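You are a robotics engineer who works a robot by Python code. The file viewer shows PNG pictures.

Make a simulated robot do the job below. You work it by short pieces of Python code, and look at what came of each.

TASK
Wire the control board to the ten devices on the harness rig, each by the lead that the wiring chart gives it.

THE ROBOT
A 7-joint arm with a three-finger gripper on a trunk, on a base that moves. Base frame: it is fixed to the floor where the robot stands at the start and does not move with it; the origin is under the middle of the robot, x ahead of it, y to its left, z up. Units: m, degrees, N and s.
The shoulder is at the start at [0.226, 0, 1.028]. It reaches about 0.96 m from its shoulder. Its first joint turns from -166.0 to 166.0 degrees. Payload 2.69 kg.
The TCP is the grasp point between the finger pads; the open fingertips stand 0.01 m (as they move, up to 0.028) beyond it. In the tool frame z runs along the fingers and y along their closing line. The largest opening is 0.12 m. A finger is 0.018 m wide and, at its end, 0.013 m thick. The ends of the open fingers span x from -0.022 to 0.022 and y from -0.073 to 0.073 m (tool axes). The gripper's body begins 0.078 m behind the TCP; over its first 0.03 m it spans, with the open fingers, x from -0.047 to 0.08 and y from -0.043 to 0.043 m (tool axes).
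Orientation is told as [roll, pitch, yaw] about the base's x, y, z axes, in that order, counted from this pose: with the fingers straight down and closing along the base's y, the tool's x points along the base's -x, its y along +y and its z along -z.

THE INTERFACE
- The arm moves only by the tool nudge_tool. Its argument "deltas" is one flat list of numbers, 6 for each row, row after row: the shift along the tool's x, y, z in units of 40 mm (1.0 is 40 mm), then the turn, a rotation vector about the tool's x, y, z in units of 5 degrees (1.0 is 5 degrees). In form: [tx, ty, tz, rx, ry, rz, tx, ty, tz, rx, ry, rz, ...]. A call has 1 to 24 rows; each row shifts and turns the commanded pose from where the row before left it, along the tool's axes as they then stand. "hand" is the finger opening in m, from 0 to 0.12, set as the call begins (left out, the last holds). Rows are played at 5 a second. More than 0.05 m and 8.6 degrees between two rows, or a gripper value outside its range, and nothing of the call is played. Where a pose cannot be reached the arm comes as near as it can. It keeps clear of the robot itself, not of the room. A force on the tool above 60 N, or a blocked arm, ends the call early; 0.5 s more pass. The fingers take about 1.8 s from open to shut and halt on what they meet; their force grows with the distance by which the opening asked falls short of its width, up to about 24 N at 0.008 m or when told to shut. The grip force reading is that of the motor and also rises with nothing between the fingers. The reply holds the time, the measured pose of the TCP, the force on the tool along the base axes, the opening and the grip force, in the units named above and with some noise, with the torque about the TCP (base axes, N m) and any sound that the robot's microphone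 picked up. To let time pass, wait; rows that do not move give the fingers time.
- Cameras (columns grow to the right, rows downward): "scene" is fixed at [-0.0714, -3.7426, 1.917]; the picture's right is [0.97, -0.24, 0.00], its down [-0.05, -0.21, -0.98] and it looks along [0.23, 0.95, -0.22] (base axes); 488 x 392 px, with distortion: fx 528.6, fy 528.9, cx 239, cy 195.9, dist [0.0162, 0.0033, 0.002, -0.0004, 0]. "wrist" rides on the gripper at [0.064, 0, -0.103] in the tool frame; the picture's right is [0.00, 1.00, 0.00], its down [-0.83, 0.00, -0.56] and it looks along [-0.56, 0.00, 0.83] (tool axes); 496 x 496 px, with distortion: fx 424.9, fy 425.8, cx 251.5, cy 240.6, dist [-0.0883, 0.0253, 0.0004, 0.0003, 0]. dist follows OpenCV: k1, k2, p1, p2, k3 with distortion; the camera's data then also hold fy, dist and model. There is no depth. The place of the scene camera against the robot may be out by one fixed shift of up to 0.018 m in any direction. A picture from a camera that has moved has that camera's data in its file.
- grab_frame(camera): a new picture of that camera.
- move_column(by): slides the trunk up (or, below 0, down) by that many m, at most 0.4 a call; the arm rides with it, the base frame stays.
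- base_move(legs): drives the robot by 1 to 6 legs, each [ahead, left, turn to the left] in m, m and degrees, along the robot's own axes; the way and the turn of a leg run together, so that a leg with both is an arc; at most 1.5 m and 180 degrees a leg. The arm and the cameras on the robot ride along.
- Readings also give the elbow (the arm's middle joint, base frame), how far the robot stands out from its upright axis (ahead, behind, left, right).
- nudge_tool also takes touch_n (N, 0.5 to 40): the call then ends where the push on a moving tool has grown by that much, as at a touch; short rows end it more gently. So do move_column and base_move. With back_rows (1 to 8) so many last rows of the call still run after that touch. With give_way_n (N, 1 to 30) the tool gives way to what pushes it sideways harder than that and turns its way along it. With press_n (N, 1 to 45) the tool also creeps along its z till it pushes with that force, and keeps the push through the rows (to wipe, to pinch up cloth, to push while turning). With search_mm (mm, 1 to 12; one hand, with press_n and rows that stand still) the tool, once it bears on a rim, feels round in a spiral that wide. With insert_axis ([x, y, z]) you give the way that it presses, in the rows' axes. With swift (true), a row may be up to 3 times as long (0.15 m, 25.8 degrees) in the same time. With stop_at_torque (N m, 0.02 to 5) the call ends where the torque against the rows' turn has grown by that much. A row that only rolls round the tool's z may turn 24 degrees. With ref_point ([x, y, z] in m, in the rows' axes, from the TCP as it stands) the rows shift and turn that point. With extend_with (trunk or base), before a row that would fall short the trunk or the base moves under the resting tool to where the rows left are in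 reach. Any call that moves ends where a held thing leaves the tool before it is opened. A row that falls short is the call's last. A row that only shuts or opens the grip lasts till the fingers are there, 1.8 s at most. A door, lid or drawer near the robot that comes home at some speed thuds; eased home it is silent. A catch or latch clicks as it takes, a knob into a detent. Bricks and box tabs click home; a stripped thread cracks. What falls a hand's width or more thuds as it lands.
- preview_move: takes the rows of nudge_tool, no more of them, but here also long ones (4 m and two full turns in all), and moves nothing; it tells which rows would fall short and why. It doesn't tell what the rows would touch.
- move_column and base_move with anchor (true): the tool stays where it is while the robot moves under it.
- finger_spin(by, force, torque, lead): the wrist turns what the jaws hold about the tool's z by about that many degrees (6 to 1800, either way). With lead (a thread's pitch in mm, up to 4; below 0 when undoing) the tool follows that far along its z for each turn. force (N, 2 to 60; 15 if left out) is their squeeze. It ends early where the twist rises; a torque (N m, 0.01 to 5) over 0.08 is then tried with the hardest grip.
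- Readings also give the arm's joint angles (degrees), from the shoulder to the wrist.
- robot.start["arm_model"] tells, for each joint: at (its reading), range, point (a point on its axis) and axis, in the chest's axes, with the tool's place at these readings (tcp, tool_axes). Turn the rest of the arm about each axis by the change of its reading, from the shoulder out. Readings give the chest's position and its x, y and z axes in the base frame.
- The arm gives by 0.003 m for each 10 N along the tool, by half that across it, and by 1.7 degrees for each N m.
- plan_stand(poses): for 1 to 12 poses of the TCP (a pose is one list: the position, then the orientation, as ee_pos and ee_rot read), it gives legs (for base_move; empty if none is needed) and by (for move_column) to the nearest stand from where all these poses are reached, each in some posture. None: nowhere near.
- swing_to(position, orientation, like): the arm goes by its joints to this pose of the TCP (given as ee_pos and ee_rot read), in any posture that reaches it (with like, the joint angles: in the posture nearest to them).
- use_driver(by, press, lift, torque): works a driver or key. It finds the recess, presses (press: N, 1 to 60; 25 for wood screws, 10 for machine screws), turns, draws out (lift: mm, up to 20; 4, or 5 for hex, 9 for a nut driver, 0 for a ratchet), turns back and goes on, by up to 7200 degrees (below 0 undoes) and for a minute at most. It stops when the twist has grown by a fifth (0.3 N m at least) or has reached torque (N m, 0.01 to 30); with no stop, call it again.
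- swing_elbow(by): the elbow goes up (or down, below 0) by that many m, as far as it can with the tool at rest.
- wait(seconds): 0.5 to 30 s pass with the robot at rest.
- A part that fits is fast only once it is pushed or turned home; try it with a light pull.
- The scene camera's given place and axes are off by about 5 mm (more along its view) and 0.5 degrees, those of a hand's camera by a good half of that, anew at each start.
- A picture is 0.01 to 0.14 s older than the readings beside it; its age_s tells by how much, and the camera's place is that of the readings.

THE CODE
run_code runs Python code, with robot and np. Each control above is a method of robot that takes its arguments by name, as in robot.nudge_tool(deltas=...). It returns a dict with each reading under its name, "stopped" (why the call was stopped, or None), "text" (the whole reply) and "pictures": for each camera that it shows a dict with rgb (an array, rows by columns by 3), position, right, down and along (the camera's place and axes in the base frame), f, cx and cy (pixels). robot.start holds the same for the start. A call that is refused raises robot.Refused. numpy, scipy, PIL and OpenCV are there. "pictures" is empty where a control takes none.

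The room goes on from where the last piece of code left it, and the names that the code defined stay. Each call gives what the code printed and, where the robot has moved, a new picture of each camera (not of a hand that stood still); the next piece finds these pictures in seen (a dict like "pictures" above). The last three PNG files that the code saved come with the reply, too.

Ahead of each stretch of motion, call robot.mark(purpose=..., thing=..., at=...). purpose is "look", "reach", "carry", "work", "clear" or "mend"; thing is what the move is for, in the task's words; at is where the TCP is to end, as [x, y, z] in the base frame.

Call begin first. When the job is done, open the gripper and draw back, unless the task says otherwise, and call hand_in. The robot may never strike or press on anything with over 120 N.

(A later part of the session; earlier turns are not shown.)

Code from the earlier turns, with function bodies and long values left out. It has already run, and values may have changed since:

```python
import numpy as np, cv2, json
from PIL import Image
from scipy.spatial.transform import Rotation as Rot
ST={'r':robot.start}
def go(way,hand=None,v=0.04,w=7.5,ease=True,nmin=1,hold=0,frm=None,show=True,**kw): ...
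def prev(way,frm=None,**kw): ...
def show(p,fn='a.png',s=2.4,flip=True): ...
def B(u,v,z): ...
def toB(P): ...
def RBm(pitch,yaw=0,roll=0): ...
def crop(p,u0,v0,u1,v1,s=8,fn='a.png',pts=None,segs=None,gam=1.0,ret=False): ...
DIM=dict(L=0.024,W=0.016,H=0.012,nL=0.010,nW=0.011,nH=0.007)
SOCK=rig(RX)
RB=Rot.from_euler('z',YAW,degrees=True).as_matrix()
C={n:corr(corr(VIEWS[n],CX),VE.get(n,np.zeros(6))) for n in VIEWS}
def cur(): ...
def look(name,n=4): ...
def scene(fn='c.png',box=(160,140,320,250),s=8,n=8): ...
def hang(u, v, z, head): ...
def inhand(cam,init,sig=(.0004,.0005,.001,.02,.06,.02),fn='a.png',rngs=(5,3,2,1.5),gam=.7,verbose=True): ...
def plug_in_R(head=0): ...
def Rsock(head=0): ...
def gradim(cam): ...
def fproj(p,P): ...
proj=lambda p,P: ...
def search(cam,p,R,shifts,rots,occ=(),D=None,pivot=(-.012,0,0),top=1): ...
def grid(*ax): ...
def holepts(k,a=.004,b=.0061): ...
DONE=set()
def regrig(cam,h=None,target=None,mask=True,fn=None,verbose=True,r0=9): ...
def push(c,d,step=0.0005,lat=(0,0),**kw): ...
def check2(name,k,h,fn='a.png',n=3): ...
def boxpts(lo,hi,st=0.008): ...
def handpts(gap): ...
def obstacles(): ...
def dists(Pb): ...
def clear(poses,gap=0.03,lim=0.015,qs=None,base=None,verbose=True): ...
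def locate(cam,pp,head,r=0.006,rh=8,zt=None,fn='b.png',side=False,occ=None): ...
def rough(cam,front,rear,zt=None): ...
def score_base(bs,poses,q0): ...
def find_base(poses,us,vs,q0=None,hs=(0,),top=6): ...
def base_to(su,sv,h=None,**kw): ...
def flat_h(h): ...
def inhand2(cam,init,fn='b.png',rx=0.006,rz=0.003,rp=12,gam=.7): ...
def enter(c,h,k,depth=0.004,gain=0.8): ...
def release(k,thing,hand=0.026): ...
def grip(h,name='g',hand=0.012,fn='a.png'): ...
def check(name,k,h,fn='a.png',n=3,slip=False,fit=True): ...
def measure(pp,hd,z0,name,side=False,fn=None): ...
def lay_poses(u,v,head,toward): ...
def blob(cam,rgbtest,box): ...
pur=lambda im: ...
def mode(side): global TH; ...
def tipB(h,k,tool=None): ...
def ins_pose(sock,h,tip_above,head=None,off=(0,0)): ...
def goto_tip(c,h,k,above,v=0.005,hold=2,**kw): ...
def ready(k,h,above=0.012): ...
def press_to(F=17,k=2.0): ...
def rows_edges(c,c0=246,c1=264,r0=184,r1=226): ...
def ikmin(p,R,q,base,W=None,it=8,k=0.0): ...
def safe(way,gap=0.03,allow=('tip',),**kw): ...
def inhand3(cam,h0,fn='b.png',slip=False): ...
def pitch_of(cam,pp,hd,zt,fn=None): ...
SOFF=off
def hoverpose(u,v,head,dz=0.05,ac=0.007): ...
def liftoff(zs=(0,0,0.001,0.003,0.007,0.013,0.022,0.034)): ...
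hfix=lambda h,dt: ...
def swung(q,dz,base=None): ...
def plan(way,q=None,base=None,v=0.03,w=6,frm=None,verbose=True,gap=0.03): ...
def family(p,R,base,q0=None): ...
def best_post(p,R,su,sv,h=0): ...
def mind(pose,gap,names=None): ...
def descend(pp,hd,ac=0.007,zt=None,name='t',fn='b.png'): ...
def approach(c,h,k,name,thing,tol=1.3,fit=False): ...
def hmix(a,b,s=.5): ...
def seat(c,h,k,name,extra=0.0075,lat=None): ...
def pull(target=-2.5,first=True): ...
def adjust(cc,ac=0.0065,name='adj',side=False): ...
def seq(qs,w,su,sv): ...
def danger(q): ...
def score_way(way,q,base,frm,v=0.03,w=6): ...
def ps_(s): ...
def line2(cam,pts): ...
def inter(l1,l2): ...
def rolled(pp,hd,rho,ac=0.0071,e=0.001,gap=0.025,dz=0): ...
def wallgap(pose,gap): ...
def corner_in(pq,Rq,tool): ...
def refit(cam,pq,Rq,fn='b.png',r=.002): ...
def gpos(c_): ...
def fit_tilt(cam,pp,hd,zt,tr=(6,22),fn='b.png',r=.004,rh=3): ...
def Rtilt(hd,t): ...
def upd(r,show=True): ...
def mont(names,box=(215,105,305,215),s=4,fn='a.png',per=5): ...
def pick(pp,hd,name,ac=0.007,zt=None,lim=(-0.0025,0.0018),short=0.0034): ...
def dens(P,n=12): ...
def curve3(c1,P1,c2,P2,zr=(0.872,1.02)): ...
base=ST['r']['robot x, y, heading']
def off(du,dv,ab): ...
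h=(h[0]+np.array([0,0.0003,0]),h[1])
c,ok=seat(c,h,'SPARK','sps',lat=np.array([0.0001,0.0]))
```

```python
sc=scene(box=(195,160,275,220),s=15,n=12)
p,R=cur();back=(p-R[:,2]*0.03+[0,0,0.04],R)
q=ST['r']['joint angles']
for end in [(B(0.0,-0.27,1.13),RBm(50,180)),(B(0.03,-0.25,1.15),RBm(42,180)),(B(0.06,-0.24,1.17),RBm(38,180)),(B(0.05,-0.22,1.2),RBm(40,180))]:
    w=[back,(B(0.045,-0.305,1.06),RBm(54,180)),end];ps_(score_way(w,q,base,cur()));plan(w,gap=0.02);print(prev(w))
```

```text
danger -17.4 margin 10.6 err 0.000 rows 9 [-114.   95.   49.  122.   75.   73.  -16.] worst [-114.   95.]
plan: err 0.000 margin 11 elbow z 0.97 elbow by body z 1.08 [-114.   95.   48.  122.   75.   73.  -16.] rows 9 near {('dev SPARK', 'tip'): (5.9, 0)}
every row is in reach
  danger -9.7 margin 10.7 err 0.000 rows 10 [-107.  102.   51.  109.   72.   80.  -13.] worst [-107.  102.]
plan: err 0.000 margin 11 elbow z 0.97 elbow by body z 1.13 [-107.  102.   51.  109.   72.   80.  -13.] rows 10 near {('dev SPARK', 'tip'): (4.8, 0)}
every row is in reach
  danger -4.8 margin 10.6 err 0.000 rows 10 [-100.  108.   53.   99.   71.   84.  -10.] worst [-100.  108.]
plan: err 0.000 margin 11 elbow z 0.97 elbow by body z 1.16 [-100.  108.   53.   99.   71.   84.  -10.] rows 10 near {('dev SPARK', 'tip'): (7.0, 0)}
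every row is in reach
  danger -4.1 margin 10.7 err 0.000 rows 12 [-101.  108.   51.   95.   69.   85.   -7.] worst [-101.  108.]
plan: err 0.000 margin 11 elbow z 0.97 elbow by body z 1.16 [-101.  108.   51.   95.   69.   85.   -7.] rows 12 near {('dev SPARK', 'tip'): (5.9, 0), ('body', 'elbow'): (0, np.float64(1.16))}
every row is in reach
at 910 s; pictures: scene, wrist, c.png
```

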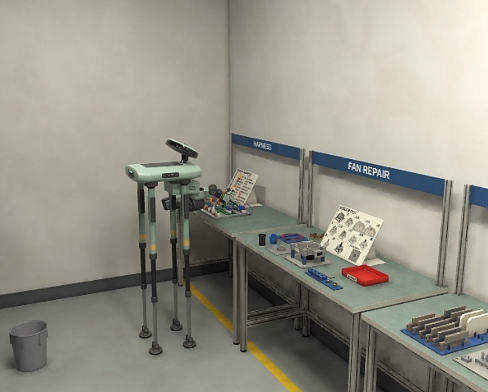

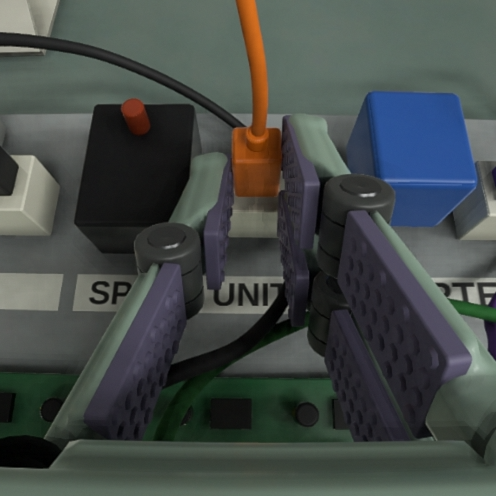

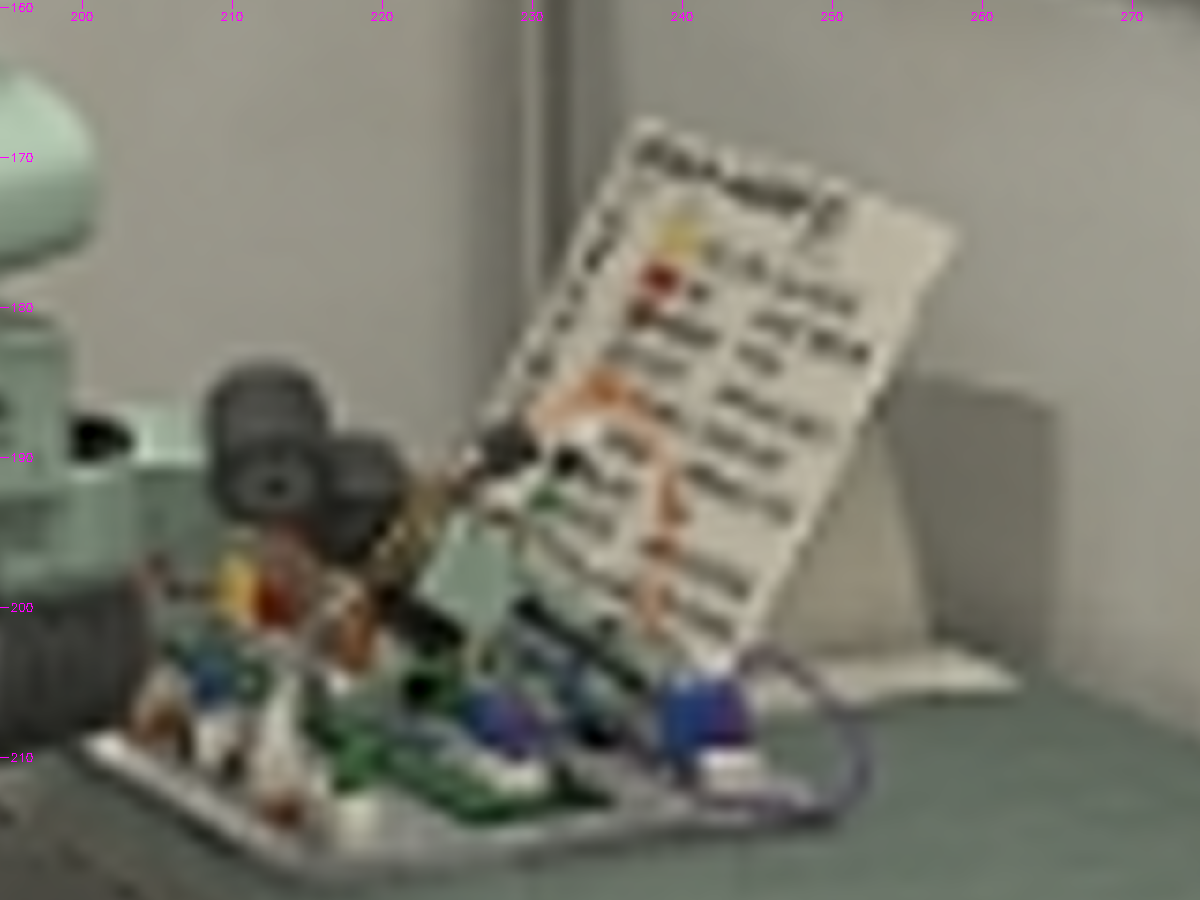

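```python
end=(B(0.035,-0.225,1.20),RBm(50,180))
wa=[back,(B(0.04,-0.311,1.06),RBm(54,180))];wb=[(B(0.035,-0.295,1.14),RBm(52,180)),end]
s=score_way(wa+wb,q,base,cur());ps_(s);res=plan(wa+wb,gap=0.02);t=prev(wa+wb);print(t)
assert s[0]<-3 and 'every row' in t
DONE.add('SPARK');robot.mark(purpose='clear',thing='orange lead',at=list(end[0]))
upd(robot.nudge_tool(deltas=[0]*6,hand=0.0205))
r=go(wa,v=0.018,w=6,hold=1)
cam=look('sp_done',3);show(cam,'a.png',flip=False);sc=scene(box=(195,160,275,220),s=15,n=8)
```

```text
danger -10.8 margin 10.6 err 0.000 rows 12 [-106.  101.   47.  104.   73.   78.   -9.] worst [-106.  101.]
plan: err 0.000 margin 11 elbow z 0.97 elbow by body z 1.12 [-106.  101.   47.  104.   73.   78.   -9.] rows 12 near {('dev SPARK', 'tip'): (5.9, 0)}
every row is in reach
t 911.2 p [0.9037, 0.2912, 0.9285] r [0.1, 54.6, -168.1] F [0.5, 0.3, -0.1] gap 0.0205 gf 0.0 q [-110.2, 78.6, 78.7, 136.2, 114.3, 56.6, -29.3] stop None ['mean force: [0.01, 0.27, -0.09]', "joints allow a turn about the tool's z of: [130.0, -170.0]", 'stops so far: 1']
t 913.4 p [0.8615, 0.2834, 1.0598] r [-0.5, 55.0, -168.5] F [0.0, -0.3, 1.1] gap 0.0205 gf 0.0 q [-112.6, 88.4, 57.9, 134.2, 91.4, 63.7, -26.8] stop None ["joints allow a turn about the tool's z of: [190.0, -140.0]", 'stops so far: 1']
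at 913 s; pictures: scene, wrist, a.png, c.png
```

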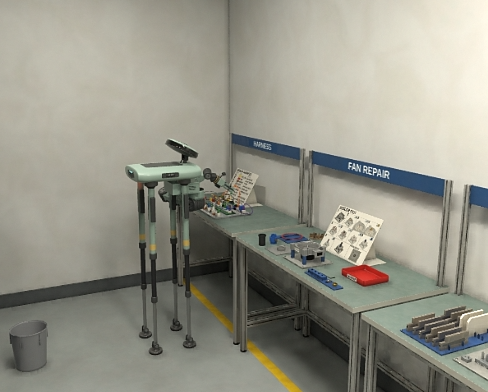

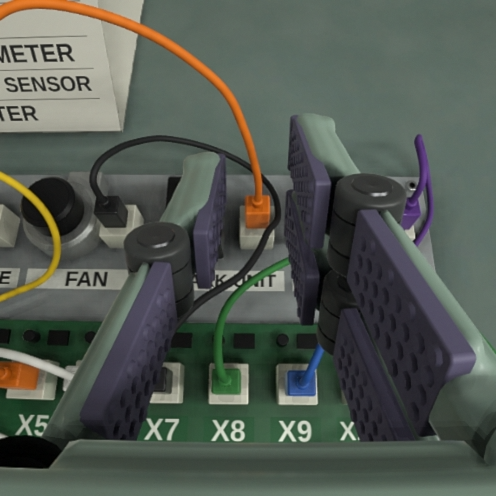

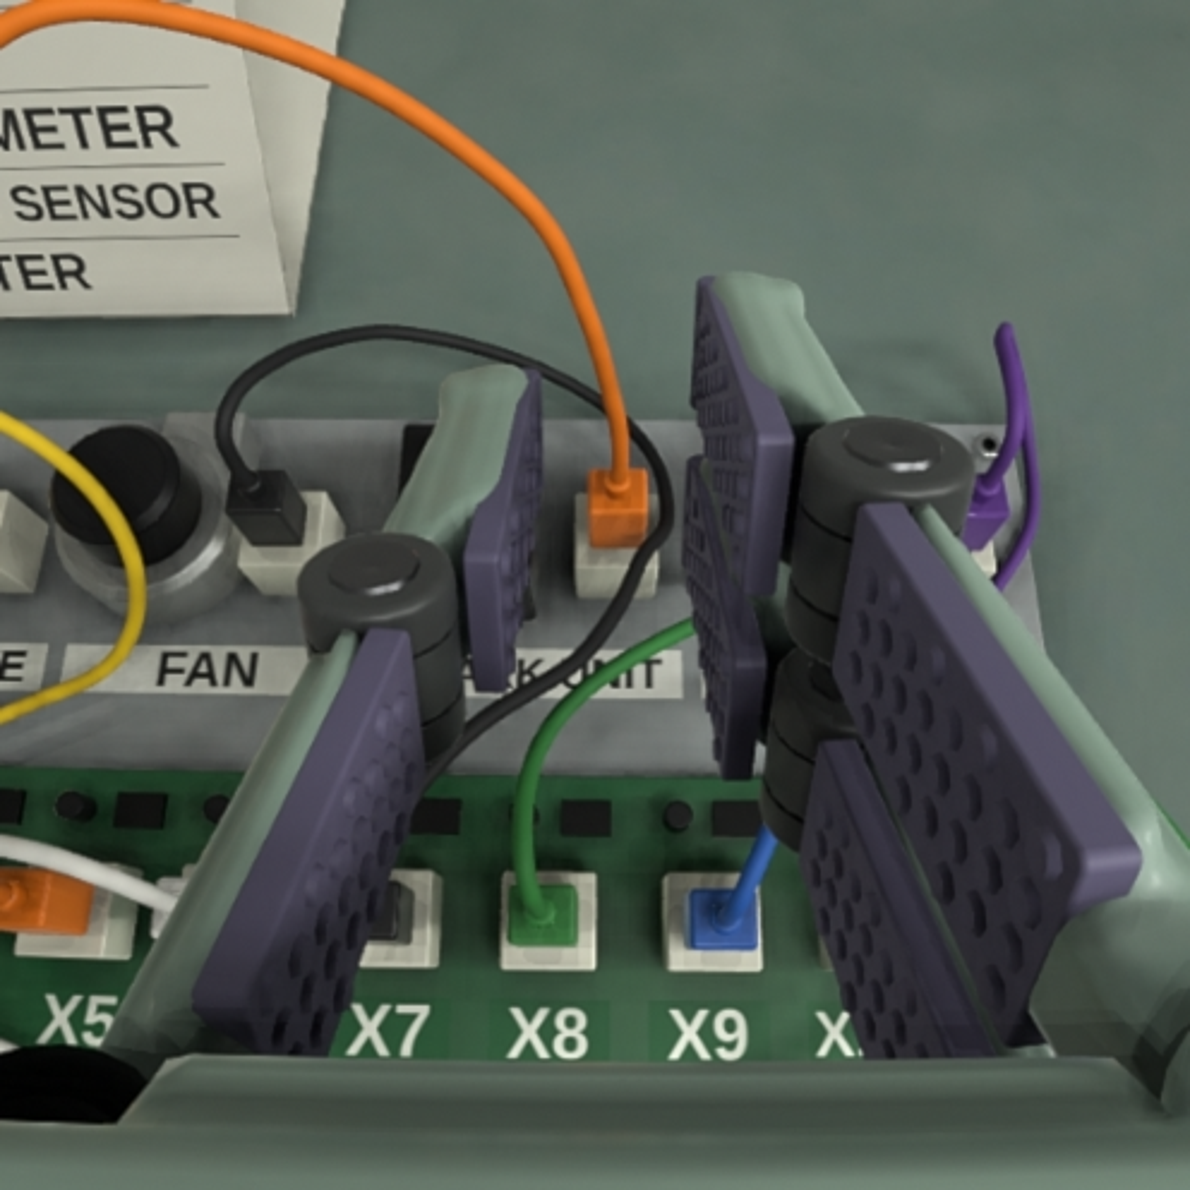

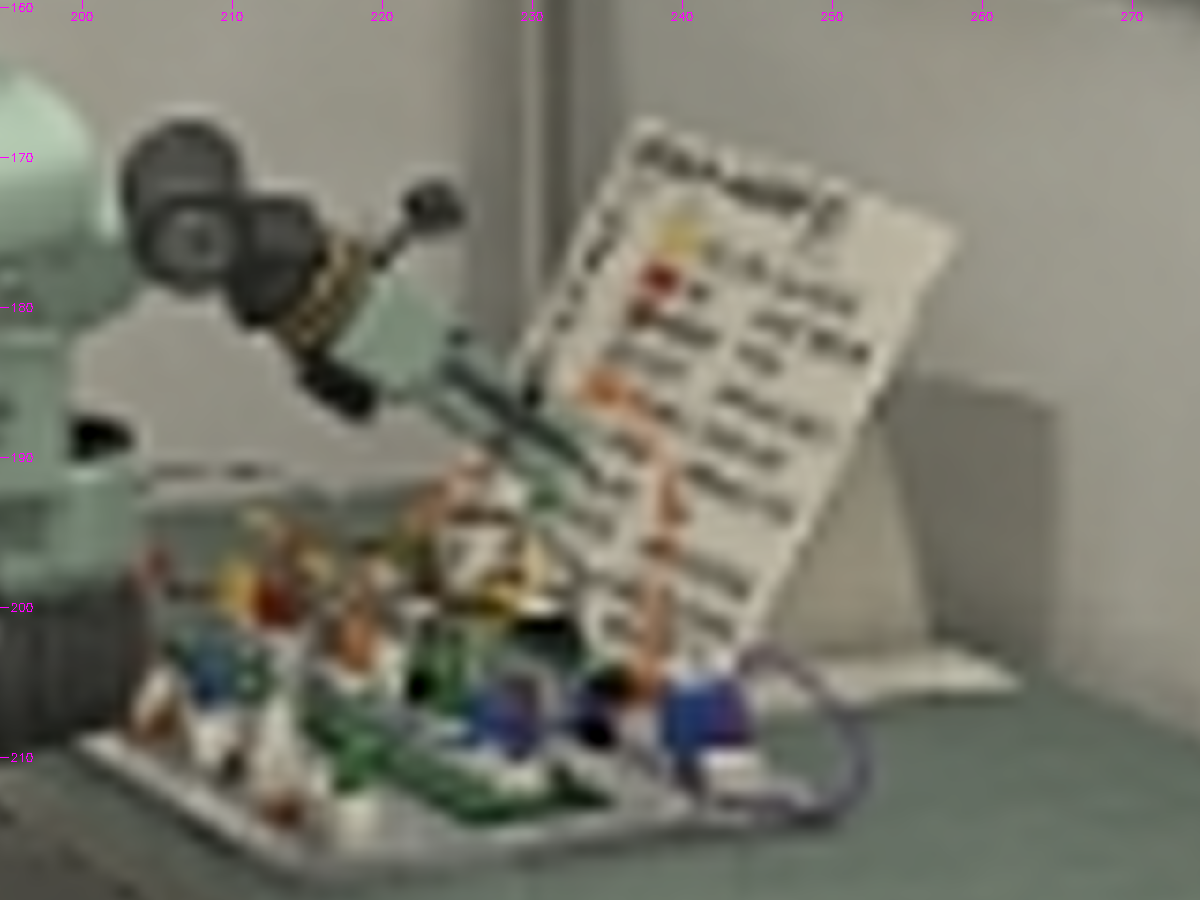

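```python
r=go(wb,hand=0.12,v=0.022,w=6,hold=3)
cam=look('final',5);show(cam,'a.png',s=3,flip=False);sc=scene(box=(160,140,320,250),s=8,n=8)
```

```text
t 915.9 p [0.8412, 0.3629, 1.1994] r [-0.1, 49.7, -168.8] F [0.2, -0.7, 0.7] gap 0.1194 gf 0.0 q [-106.3, 100.7, 46.2, 105.1, 72.8, 78.4, -9.7] stop None ['mean force: [0.26, 0.27, -0.09]', "joints allow a turn about the tool's z of: [180.0, -100.0]", 'stops so far: 1']
at 916 s; pictures: scene, wrist, a.png, c.png
```

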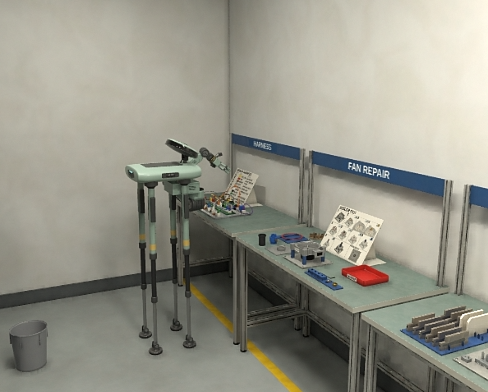

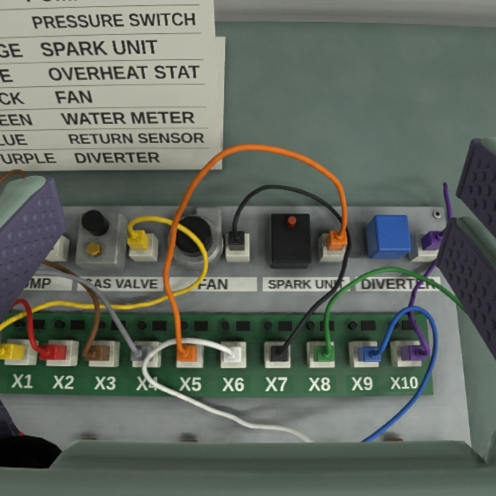

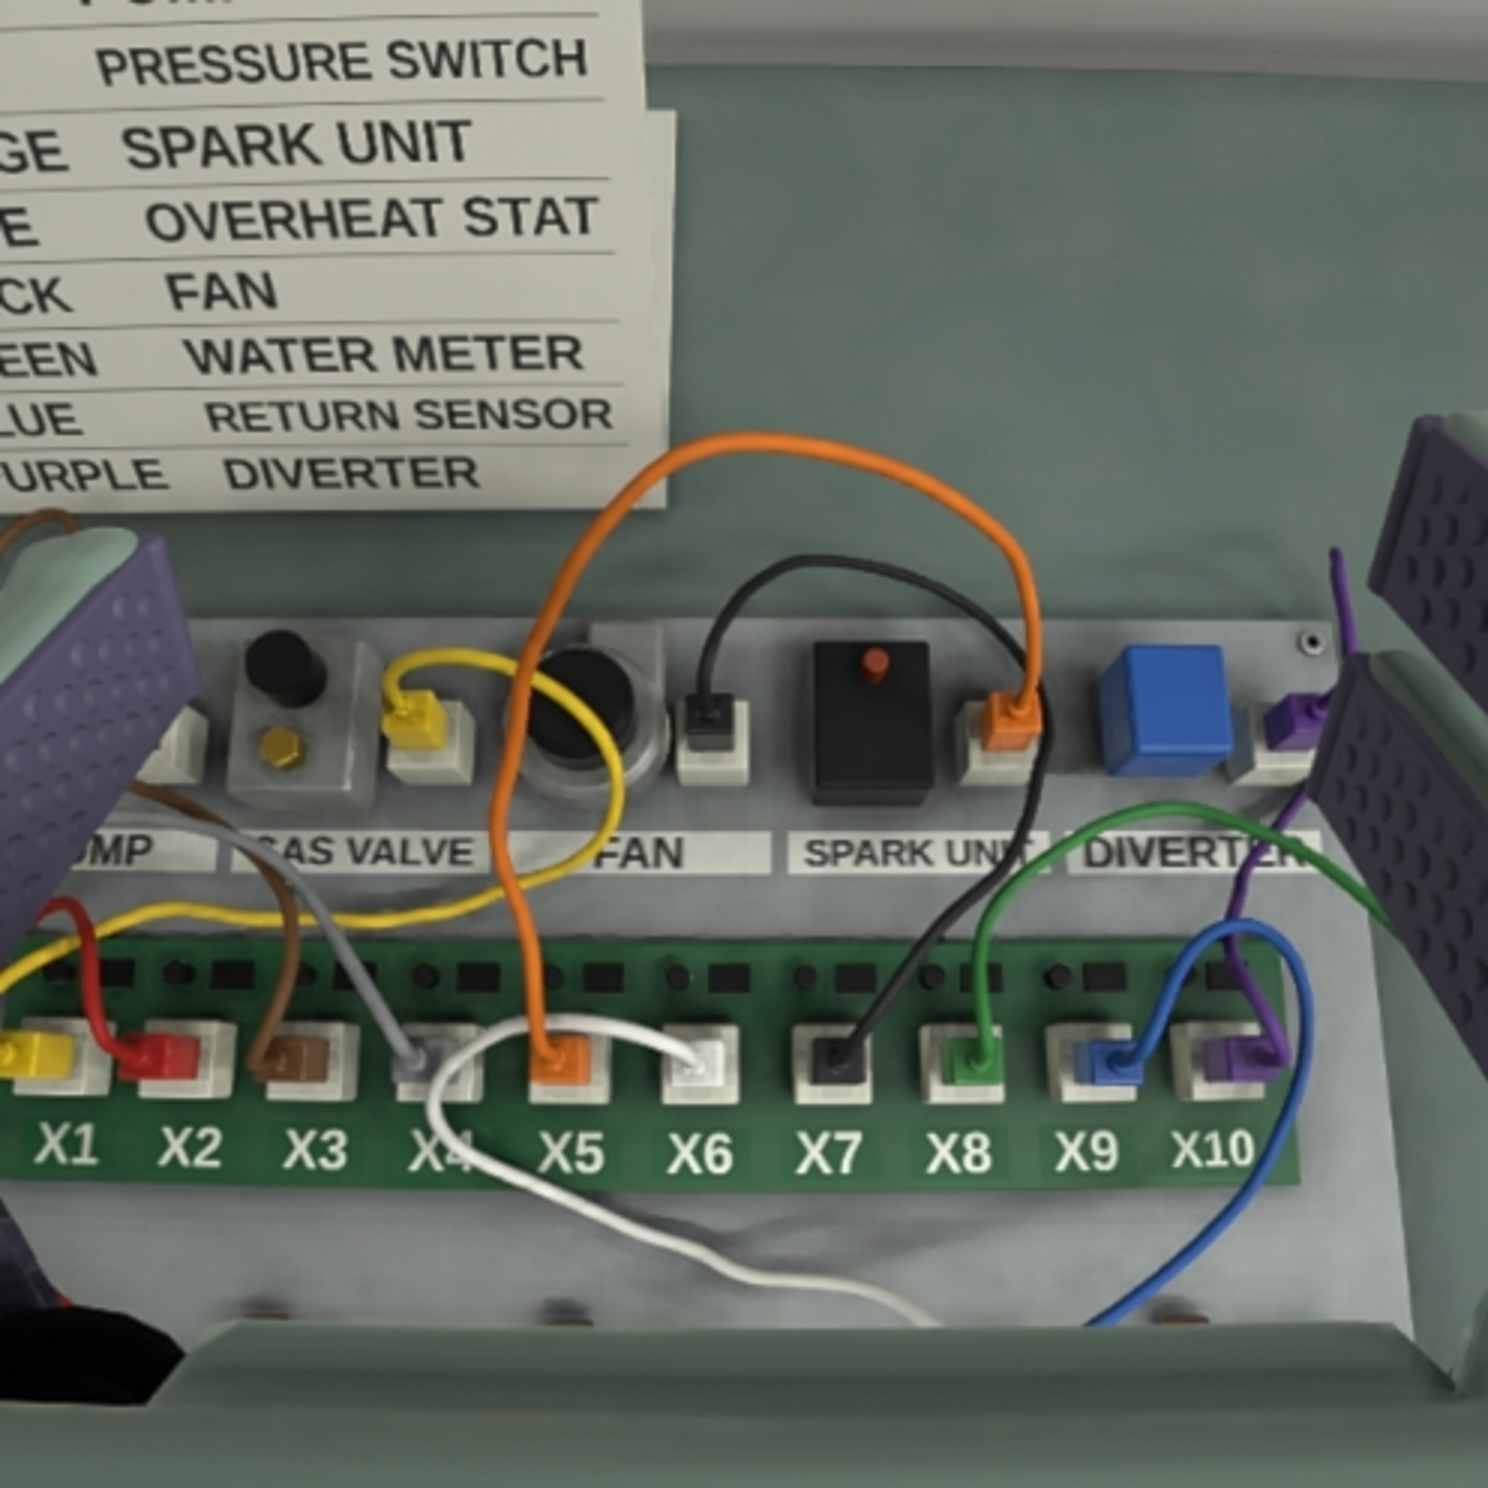

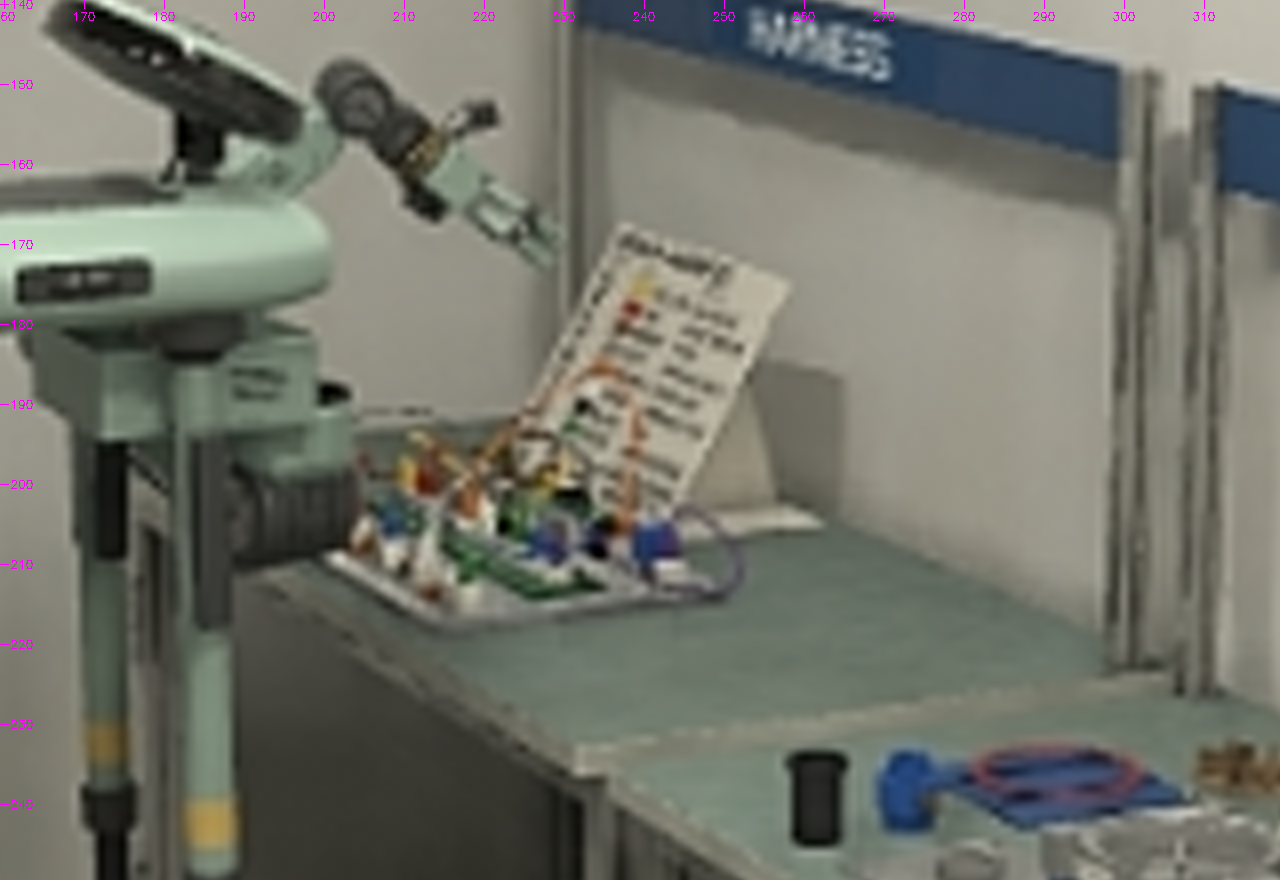

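```python
print(list(SOCK.keys()), type(SOCK['X5']), SOCK['X5'])
names=list(C.keys())
def sockp(k): return holepts(k).mean(0)
for k in SOCK:
    vis=[]
    for n in names[::-1]:
        cm=C[n]
        if 'tool' not in cm: continue
        P=sockp(k)+np.array([[0,0,0.0],[0,0,0.024]])
        if ((P-cm['position'])@cm['along']).min()<0.05: continue
        uv=proj(cm,P)
        d=(P-cm['position']);ang=np.degrees(np.arccos((d@cm['along'])/np.linalg.norm(d,axis=1))).max()
        if ang<42 and (uv>8).all() and (uv[:,0]<488).all() and (uv[:,1]<432).all(): vis.append((n,uv[0].round(0).astype(int).tolist()))
        if len(vis)>=4: break
    print(k,vis)
```

```text
['X1', 'X2', 'X3', 'X4', 'X5', 'X6', 'X7', 'X8', 'X9', 'X10', 'PUMP', 'GAS', 'FAN', 'SPARK', 'DIV', 'PRESS', 'FLOW', 'RET', 'OVER', 'WATER'] <class 'numpy.ndarray'> [0.7971 0.4146 0.8987]
X1 [('pra', [228, 64]), ('rd_fb', [54, 62]), ('rd_fa', [54, 62]), ('rd_x2sp', [142, 182])]
X2 [('final', [59, 356]), ('x5_done', [34, 231]), ('x5a2', [30, 252]), ('x5a', [30, 252])]
X3 [('final', [101, 356]), ('x5_done', [94, 238]), ('x5c_in', [43, 198]), ('x5c_0', [51, 204])]
X4 [('final', [145, 357]), ('x5_done', [156, 245]), ('x5sp', [145, 188]), ('x5s', [145, 188])]
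X5 [('final', [189, 357]), ('or2_way', [43, 178]), ('x5_done', [220, 252]), ('x5sp', [260, 188])]
X6 [('final', [233, 357]), ('sp_done', [93, 385]), ('or2_way', [89, 221]), ('x5_done', [285, 260])]
X7 [('final', [277, 357]), ('sp_done', [160, 387]), ('or2_way', [134, 263]), ('x5_done', [349, 267])]
X8 [('final', [322, 357]), ('sp_done', [229, 388]), ('or2_way', [177, 304]), ('x5_done', [414, 274])]
X9 [('final', [365, 356]), ('sp_done', [298, 388]), ('or2_way', [220, 343]), ('x6_done', [430, 248])]
X10 [('final', [409, 356]), ('sp_done', [366, 388]), ('or2_way', [260, 379]), ('ova', [369, 61])]
PUMP [('final', [47, 247]), ('x5_done', [41, 91]), ('x5a2', [28, 103]), ('x5a', [28, 103])]
GAS [('final', [141, 247]), ('x5_done', [169, 102]), ('x5a2', [173, 100]), ('x5a', [173, 100])]
FAN [('final', [237, 247]), ('sp_done', [117, 224]), ('spb', [65, 253]), ('spa', [86, 260])]
SPARK [('final', [334, 247]), ('sp_done', [257, 225]), ('spsp', [256, 188]), ('sps', [255, 185])]
DIV [('final', [428, 247]), ('sp_done', [397, 226]), ('spa', [428, 262]), ('or2_way', [397, 311])]
PRESS [('prsp', [258, 185]), ('prs', [261, 187]), ('prc_in', [259, 199]), ('prc_0', [253, 200])]
FLOW [('x5_done', [107, 417]), ('x6_done', [89, 416]), ('pra', [461, 236]), ('rd_fsp', [257, 183])]
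RET [('x6_done', [249, 418]), ('ova', [47, 232]), ('rd_fb', [451, 232]), ('rd_fa', [451, 232])]
OVER [('or2_way', [99, 411]), ('x6_done', [408, 417]), ('ovs2', [256, 187]), ('ovsp', [256, 188])]
WATER [('ova', [458, 234]), ('wt_done', [308, 234]), ('wtsp', [257, 179]), ('wts', [258, 178])]
at 916 s; pictures: none, as the robot has not moved
```

```python
def tile(k,n,half=26,s=5):
    cm=C[n];P=SOCK[k]
    rect=lambda z:np.array([P+RB@np.array([a*DIM['H']/2,b*DIM['W']/2,z]) for a,b in[(1,1),(1,-1),(-1,-1),(-1,1)]])
    lo,hi=proj(cm,rect(0.0)),proj(cm,rect(0.024));ce=(lo.mean(0)+hi.mean(0))/2
    sc_=np.linalg.norm(hi[0]-hi[1]);half=int(max(22,sc_*1.5));s=max(2,int(round(280/(2*half))))
    im=crop(cm,ce[0]-half,ce[1]-half,ce[0]+half,ce[1]+half,s,None,ret=True,gam=.7,pts=np.r_[lo,hi])
    im=cv2.resize(im,(280,280));cv2.putText(im,k+' '+n,(40,270),0,0.6,(255,255,0),2);return im
sel=[('X%d'%i,'final') for i in range(1,11)]+[('PUMP','x5a2'),('GAS','final'),('FAN','final'),('SPARK','final'),('DIV','final'),('PRESS','prsp'),('FLOW','x6_done'),('RET','x6_done'),('OVER','x6_done'),('WATER','ova')]
T_=[tile(*x) for x in sel]
Image.fromarray(np.vstack([np.hstack(T_[i:i+5]) for i in range(0,20,5)])).save('a.png')
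sc=scene(box=(198,188,254,222),s=24,n=16)
print({k:(toB(SOCK[k])[:2].round(3).tolist(),proj(sc,np.array([SOCK[k]+[0,0,0.012]-RB@np.r_[SOFF,0]]))[0].round(1).tolist()) for k in ('PRESS','FLOW','RET','OVER','WATER','PUMP')})
```

```text
{'PRESS': ([-0.108, -0.017], [199.5, 200.6]), 'FLOW': ([-0.108, -0.115], [203.8, 203.0]), 'RET': ([-0.108, -0.213], [208.3, 205.5]), 'OVER': ([-0.108, -0.311], [213.0, 208.1]), 'WATER': ([-0.108, -0.409], [217.9, 210.9]), 'PUMP': ([0.108, -0.017], [223.0, 198.1])}
at 916 s; pictures: a.png, c.png
```

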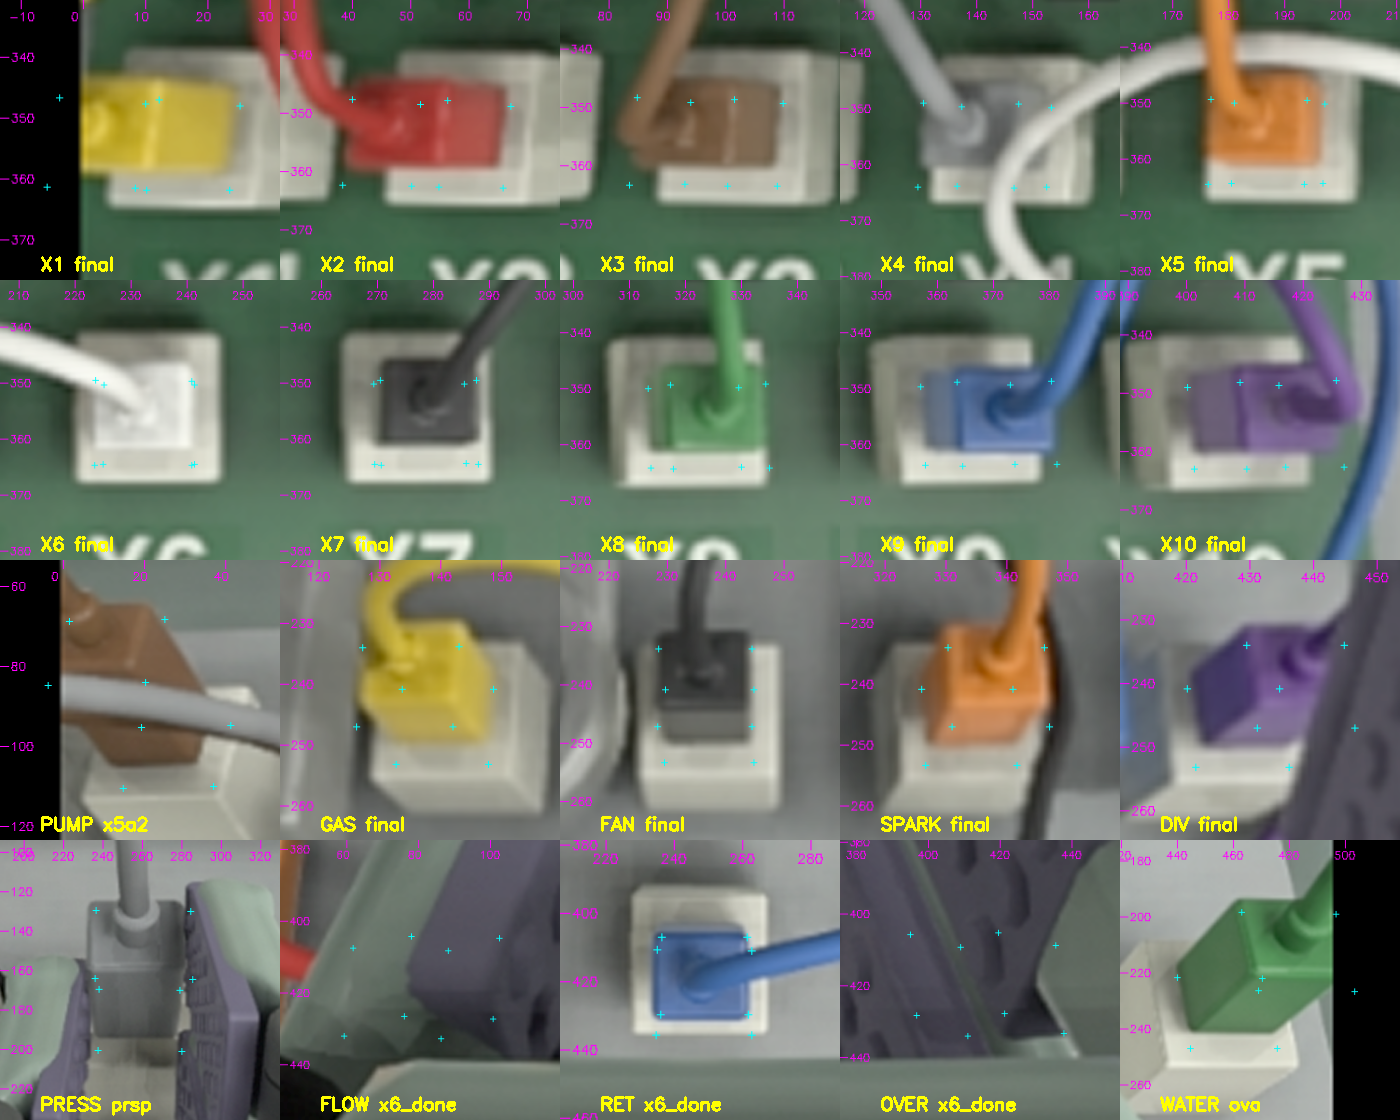

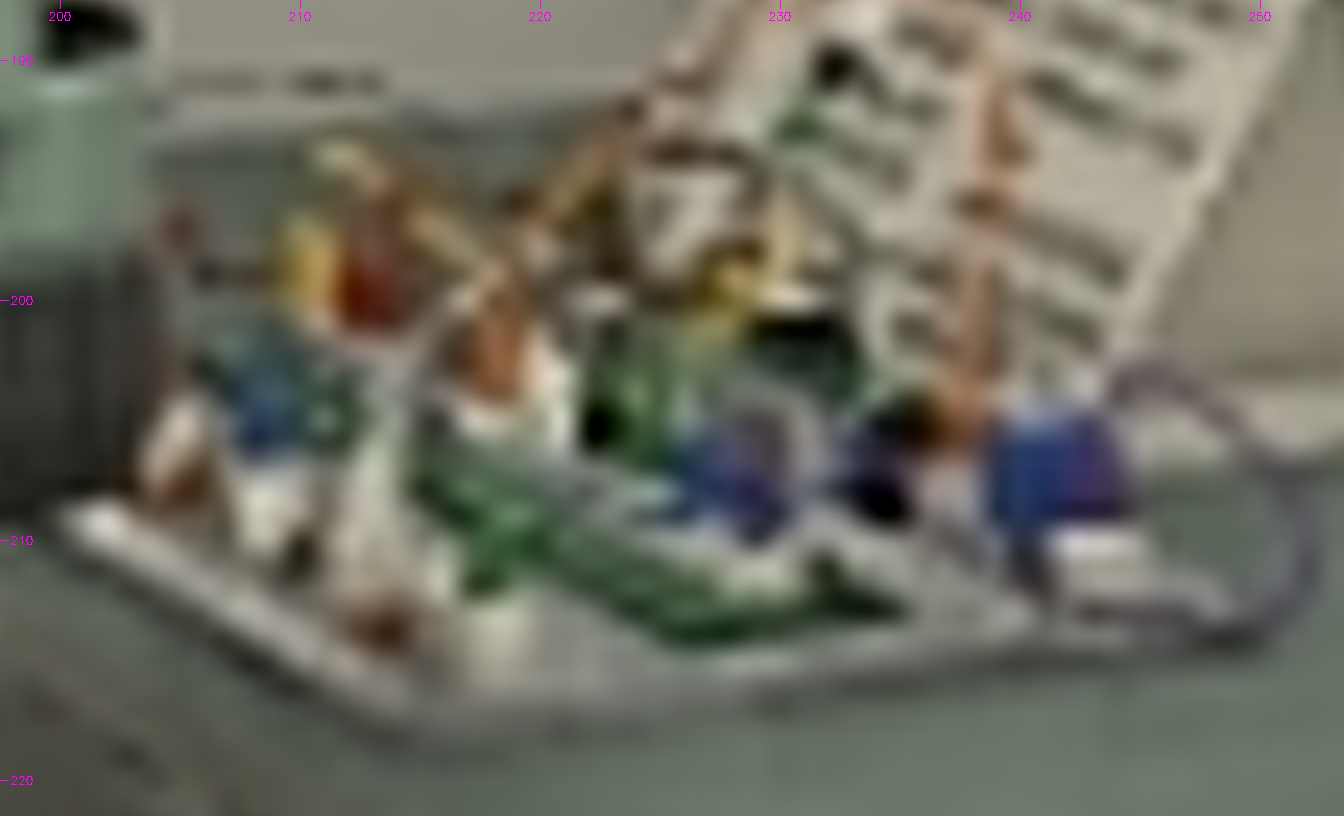

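```python
q=ST['r']['joint angles'];cm=C['final'];p0,R0=cm['tool']
def camat(T,Rt):
    M=Rt@R0.T;d=dict(cm);d['position']=T+M@(cm['position']-p0)
    for k in('right','down','along'): d[k]=M@cm[k]
    return d
P=np.array([SOCK[k]+[0,0,0.012] for k in('PRESS','FLOW','RET','OVER','WATER','PUMP')])
for u,v,z,pt in [(-0.02,-0.21,1.2,44),(-0.04,-0.21,1.2,48),(-0.03,-0.21,1.2,30),(-0.06,-0.21,1.19,36),(0.0,-0.21,1.2,40)]:
    w=[(B(u,v,z),RBm(pt,180))];print(u,v,z,pt,proj(camat(*w[0]),P).round(0).astype(int).tolist())
    ps_(score_way(w,q,base,cur()));plan(w,gap=0.12);print(prev(w))
```

```text
-0.02 -0.21 1.2 44 [[553, 21], [434, -3], [314, -25], [196, -43], [84, -57], [458, 251]]
  danger 11.5 margin 0.0 err 0.060 rows 30 [-94. 124.  70.  75.  50. 115. 172.] worst [-94. 124.]
plan: err 0.060 margin 0 elbow z 1.09 elbow by body z 1.24 [-94. 124.  70.  75.  50. 115. 172.] rows 30 near {('body', 'elbow'): (0, np.float64(1.24))}
would fall short: row 16, 17, 18, 19, 20, 21, 22, 23, 24 (row 16: the arm would meet the robot's body; short by 0.003 m and 8.0 degrees; no clear posture reaches the last pose from here; it does with the base 0.45 m ahead and 0.0 to the left; it does with the tool turned by [14.0, 5.0, -2.0] degrees about the base axes; with extend_with the robot looks for a place from which the rows are in reach)
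-0.04 -0.21 1.2 48 [[556, 21], [436, -3], [314, -25], [194, -44], [81, -58], [456, 246]]
  danger 11.6 margin 0.0 err 0.041 rows 30 [-97. 124.  67.  77.  49. 115. 172.] worst [-97. 124.]
plan: err 0.041 margin 0 elbow z 1.09 elbow by body z 1.24 [-97. 124.  67.  77.  49. 115. 172.] rows 30 near {('body', 'elbow'): (0, np.float64(1.24))}
would fall short: row 17, 18, 19, 20, 21, 22, 23, 24 (row 17: the arm would meet the robot's body; short by 0.004 m and 7.0 degrees; no clear posture reaches the last pose from here; it does with the base 0.0 m ahead and 0.3 to the left; it does with the tool turned by [14.0, 5.0, -1.0] degrees about the base axes; with extend_with the robot looks for a place from which the rows are in reach)
-0.03 -0.21 1.2 30 [[508, 119], [402, 98], [295, 78], [190, 60], [91, 45], [442, 335]]
  danger 11.5 margin 0.0 err 0.133 rows 30 [-94. 124.  75.  79.  49. 115. 172.] worst [-94. 124.]
plan: err 0.133 margin 0 elbow z 1.09 elbow by body z 1.24 [-95. 124.  75.  79.  49. 115. 172.] rows 30 near {('body', 'elbow'): (0, np.float64(1.24))}
would fall short: row 14, 15, 16, 17, 18, 19, 20, 21, 22, 23, 24 (row 14: the arm would meet the robot's body; short by 0.003 m and 7.0 degrees; no clear posture reaches the last pose from here; it does with the base 0.2 m ahead and 0.0 to the left; it does with the tool turned by [13.0, 5.0, -5.0] degrees about the base axes; with extend_with the robot looks for a place from which the rows are in reach)
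-0.06 -0.21 1.19 36 [[517, 119], [407, 97], [295, 76], [186, 58], [82, 42], [440, 332]]
  danger 11.7 margin 0.0 err 0.090 rows 30 [-100.  124.   70.   83.   48.  115.  172.] worst [-100.  124.]
plan: err 0.090 margin 0 elbow z 1.08 elbow by body z 1.24 [-100.  124.   70.   83.   48.  115.  172.] rows 30 near {('body', 'elbow'): (0, np.float64(1.24))}
would fall short: row 15, 16, 17, 18, 19, 20, 21, 22, 23, 24 (row 15: the arm would meet the robot's body; short by 0.005 m and 8.0 degrees; no clear posture reaches the last pose from here; it does with the base 0.2 m ahead and 0.0 to the left; it does with the tool turned by [14.0, 5.0, -4.0] degrees about the base axes; with extend_with the robot looks for a place from which the rows are in reach)
0.0 -0.21 1.2 40 [[548, 21], [432, -2], [314, -23], [198, -41], [88, -55], [461, 255]]
  danger 11.4 margin 0.0 err 0.082 rows 30 [-90. 124.  73.  73.  51. 115. 172.] worst [-90. 124.]
plan: err 0.082 margin 0 elbow z 1.09 elbow by body z 1.24 [-90. 124.  73.  73.  51. 115. 172.] rows 30 near {('body', 'elbow'): (0, np.float64(1.24))}
would fall short: row 15, 16, 17, 18, 19, 20, 21, 22, 23, 24 (row 15: the arm would meet the robot's body; short by 0.001 m and 5.0 degrees; no clear posture reaches the last pose from here; it does with the base 0.45 m ahead and 0.0 to the left; it does with the tool turned by [14.0, 5.0, -3.0] degrees about the base axes; with extend_with the robot looks for a place from which the rows are in reach)
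at 916 s; pictures: scene, wrist
```

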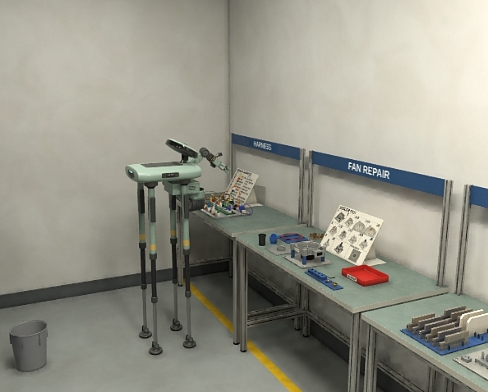

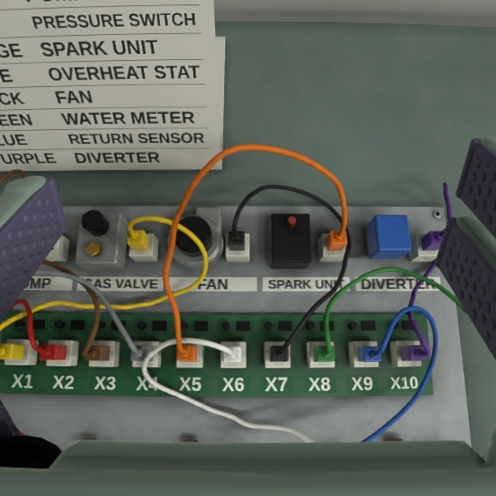

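```python
Rfin=R0.copy();R0=np.diag([-1.,1.,-1.])
print('angle to current pose',np.degrees(Rot.from_matrix(RBm(50,180).T@cur()[1]).magnitude()),np.degrees(Rot.from_matrix(Rfin.T@cur()[1]).magnitude()), np.degrees(Rot.from_matrix(end[1].T@RBm(50,180)).magnitude()))
pfin=cm['tool'][0]
def camat(T,Rt):
    M=Rt@Rfin.T;d=dict(cm);d['position']=T+M@(cm['position']-pfin)
    for k in('right','down','along'): d[k]=M@cm[k]
    return d
Pn=np.array([SOCK[k]+[0,0,0.012] for k in('PRESS','FLOW','RET','OVER','WATER','PUMP')])
for u_,v_,z_,pt in [(-0.02,-0.21,1.2,44),(-0.04,-0.21,1.2,48),(-0.03,-0.21,1.2,30),(-0.06,-0.21,1.19,36),(0.0,-0.21,1.2,40)]:
    w=[(B(u_,v_,z_),RBm(pt,180))];print(u_,v_,z_,pt,proj(camat(*w[0]),Pn).round(0).astype(int).tolist())
    ps_(score_way(w,q,base,cur()));plan(w,gap=0.12);print(prev(w))
```

```text
angle to current pose 0.33386373692804305 0.0 0.0
-0.02 -0.21 1.2 44 [[46, 380], [149, 383], [254, 384], [360, 383], [462, 382], [63, 161]]
  danger -10.5 margin 22.5 err 0.000 rows 3 [-110.  102.   44.  102.   68.   86.   -5.] worst [-110.  102.]
plan: err 0.000 margin 22 elbow z 1.12 elbow by body z 1.12 [-110.  102.   44.  102.   68.   86.   -5.] rows 3 near {}
every row is in reach
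-0.04 -0.21 1.2 48 [[43, 381], [147, 384], [254, 385], [361, 384], [465, 383], [67, 164]]
  danger -11.6 margin 23.5 err 0.000 rows 4 [-114.   98.   42.  106.   68.   85.   -5.] worst [-107.  100.]
plan: err 0.000 margin 24 elbow z 1.10 elbow by body z 1.12 [-114.   98.   42.  106.   68.   85.   -5.] rows 4 near {}
every row is in reach
-0.03 -0.21 1.2 30 [[56, 293], [154, 294], [254, 295], [354, 295], [451, 295], [53, 71]]
  danger -2.5 margin 14.4 err 0.000 rows 5 [-107.  110.   48.   94.   64.   98.   -4.] worst [-107.  110.]
plan: err 0.000 margin 14 elbow z 1.13 elbow by body z 1.17 [-107.  110.   48.   94.   64.   98.   -4.] rows 5 near {('body', 'elbow'): (0, np.float64(1.17))}
every row is in reach
-0.06 -0.21 1.19 36 [[49, 295], [150, 296], [255, 297], [359, 297], [460, 297], [56, 73]]
  danger -8.6 margin 20.6 err 0.000 rows 5 [-113.  103.   44.  102.   64.   94.   -4.] worst [-113.  103.]
plan: err 0.000 margin 21 elbow z 1.12 elbow by body z 1.14 [-113.  103.   44.  102.   64.   94.   -4.] rows 5 near {}
every row is in reach
0.0 -0.21 1.2 40 [[49, 379], [150, 381], [254, 382], [358, 382], [458, 380], [60, 158]]
  danger -7.0 margin 18.9 err 0.000 rows 3 [-107.  105.   47.   98.   68.   88.   -5.] worst [-107.  105.]
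plan: err 0.000 margin 19 elbow z 1.13 elbow by body z 1.14 [-107.  105.   47.   98.   68.   88.   -5.] rows 3 near {}
every row is in reach
at 916 s; pictures: scene, wrist
```

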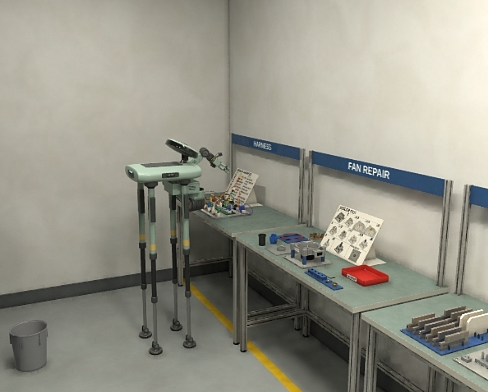

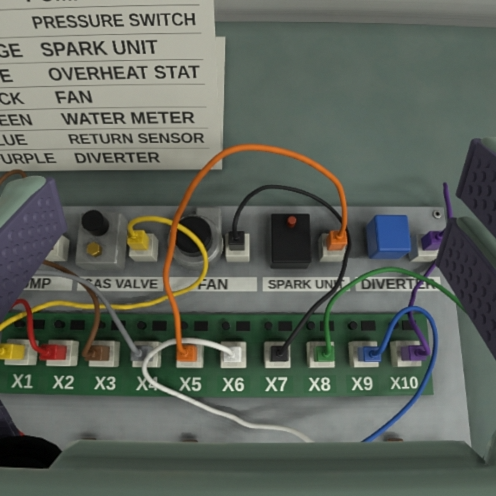

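```python
w=[(B(-0.028,-0.222,1.2),RBm(44,180))]
s=score_way(w,q,base,cur());res=plan(w,gap=0.12);t=prev(w);assert s[0]<-5 and not res and 'every row' in t
robot.mark(purpose='look',thing='the plugs of all ten leads',at=list(w[0][0]))
r=go(w,v=0.015,w=3,hold=2)
cam=look('final2',6);show(cam,'a.png',s=3,flip=False)
T_=[tile(k,'final2') for k in('PRESS','FLOW','RET','OVER','WATER','PUMP','GAS','FAN','SPARK','DIV')]
Image.fromarray(np.vstack([np.hstack(T_[i:i+5]) for i in range(0,10,5)])).save('b.png')
```

```text
plan: err 0.000 margin 23 elbow z 1.12 elbow by body z 1.12 [-111.  101.   43.  105.   67.   87.   -7.] rows 4 near {}
t 917.6 p [0.7821, 0.3564, 1.2001] r [0.2, 44.1, -168.0] F [0.2, 0.0, -0.1] gap 0.1194 gf 0.1 q [-111.7, 101.3, 42.9, 105.3, 67.2, 86.4, -7.6] stop None ['mean force: [-0.17, -0.02, -0.18]', "joints allow a turn about the tool's z of: [180.0, -70.0]", 'stops so far: 1']
at 918 s; pictures: scene, wrist, a.png, b.png
```

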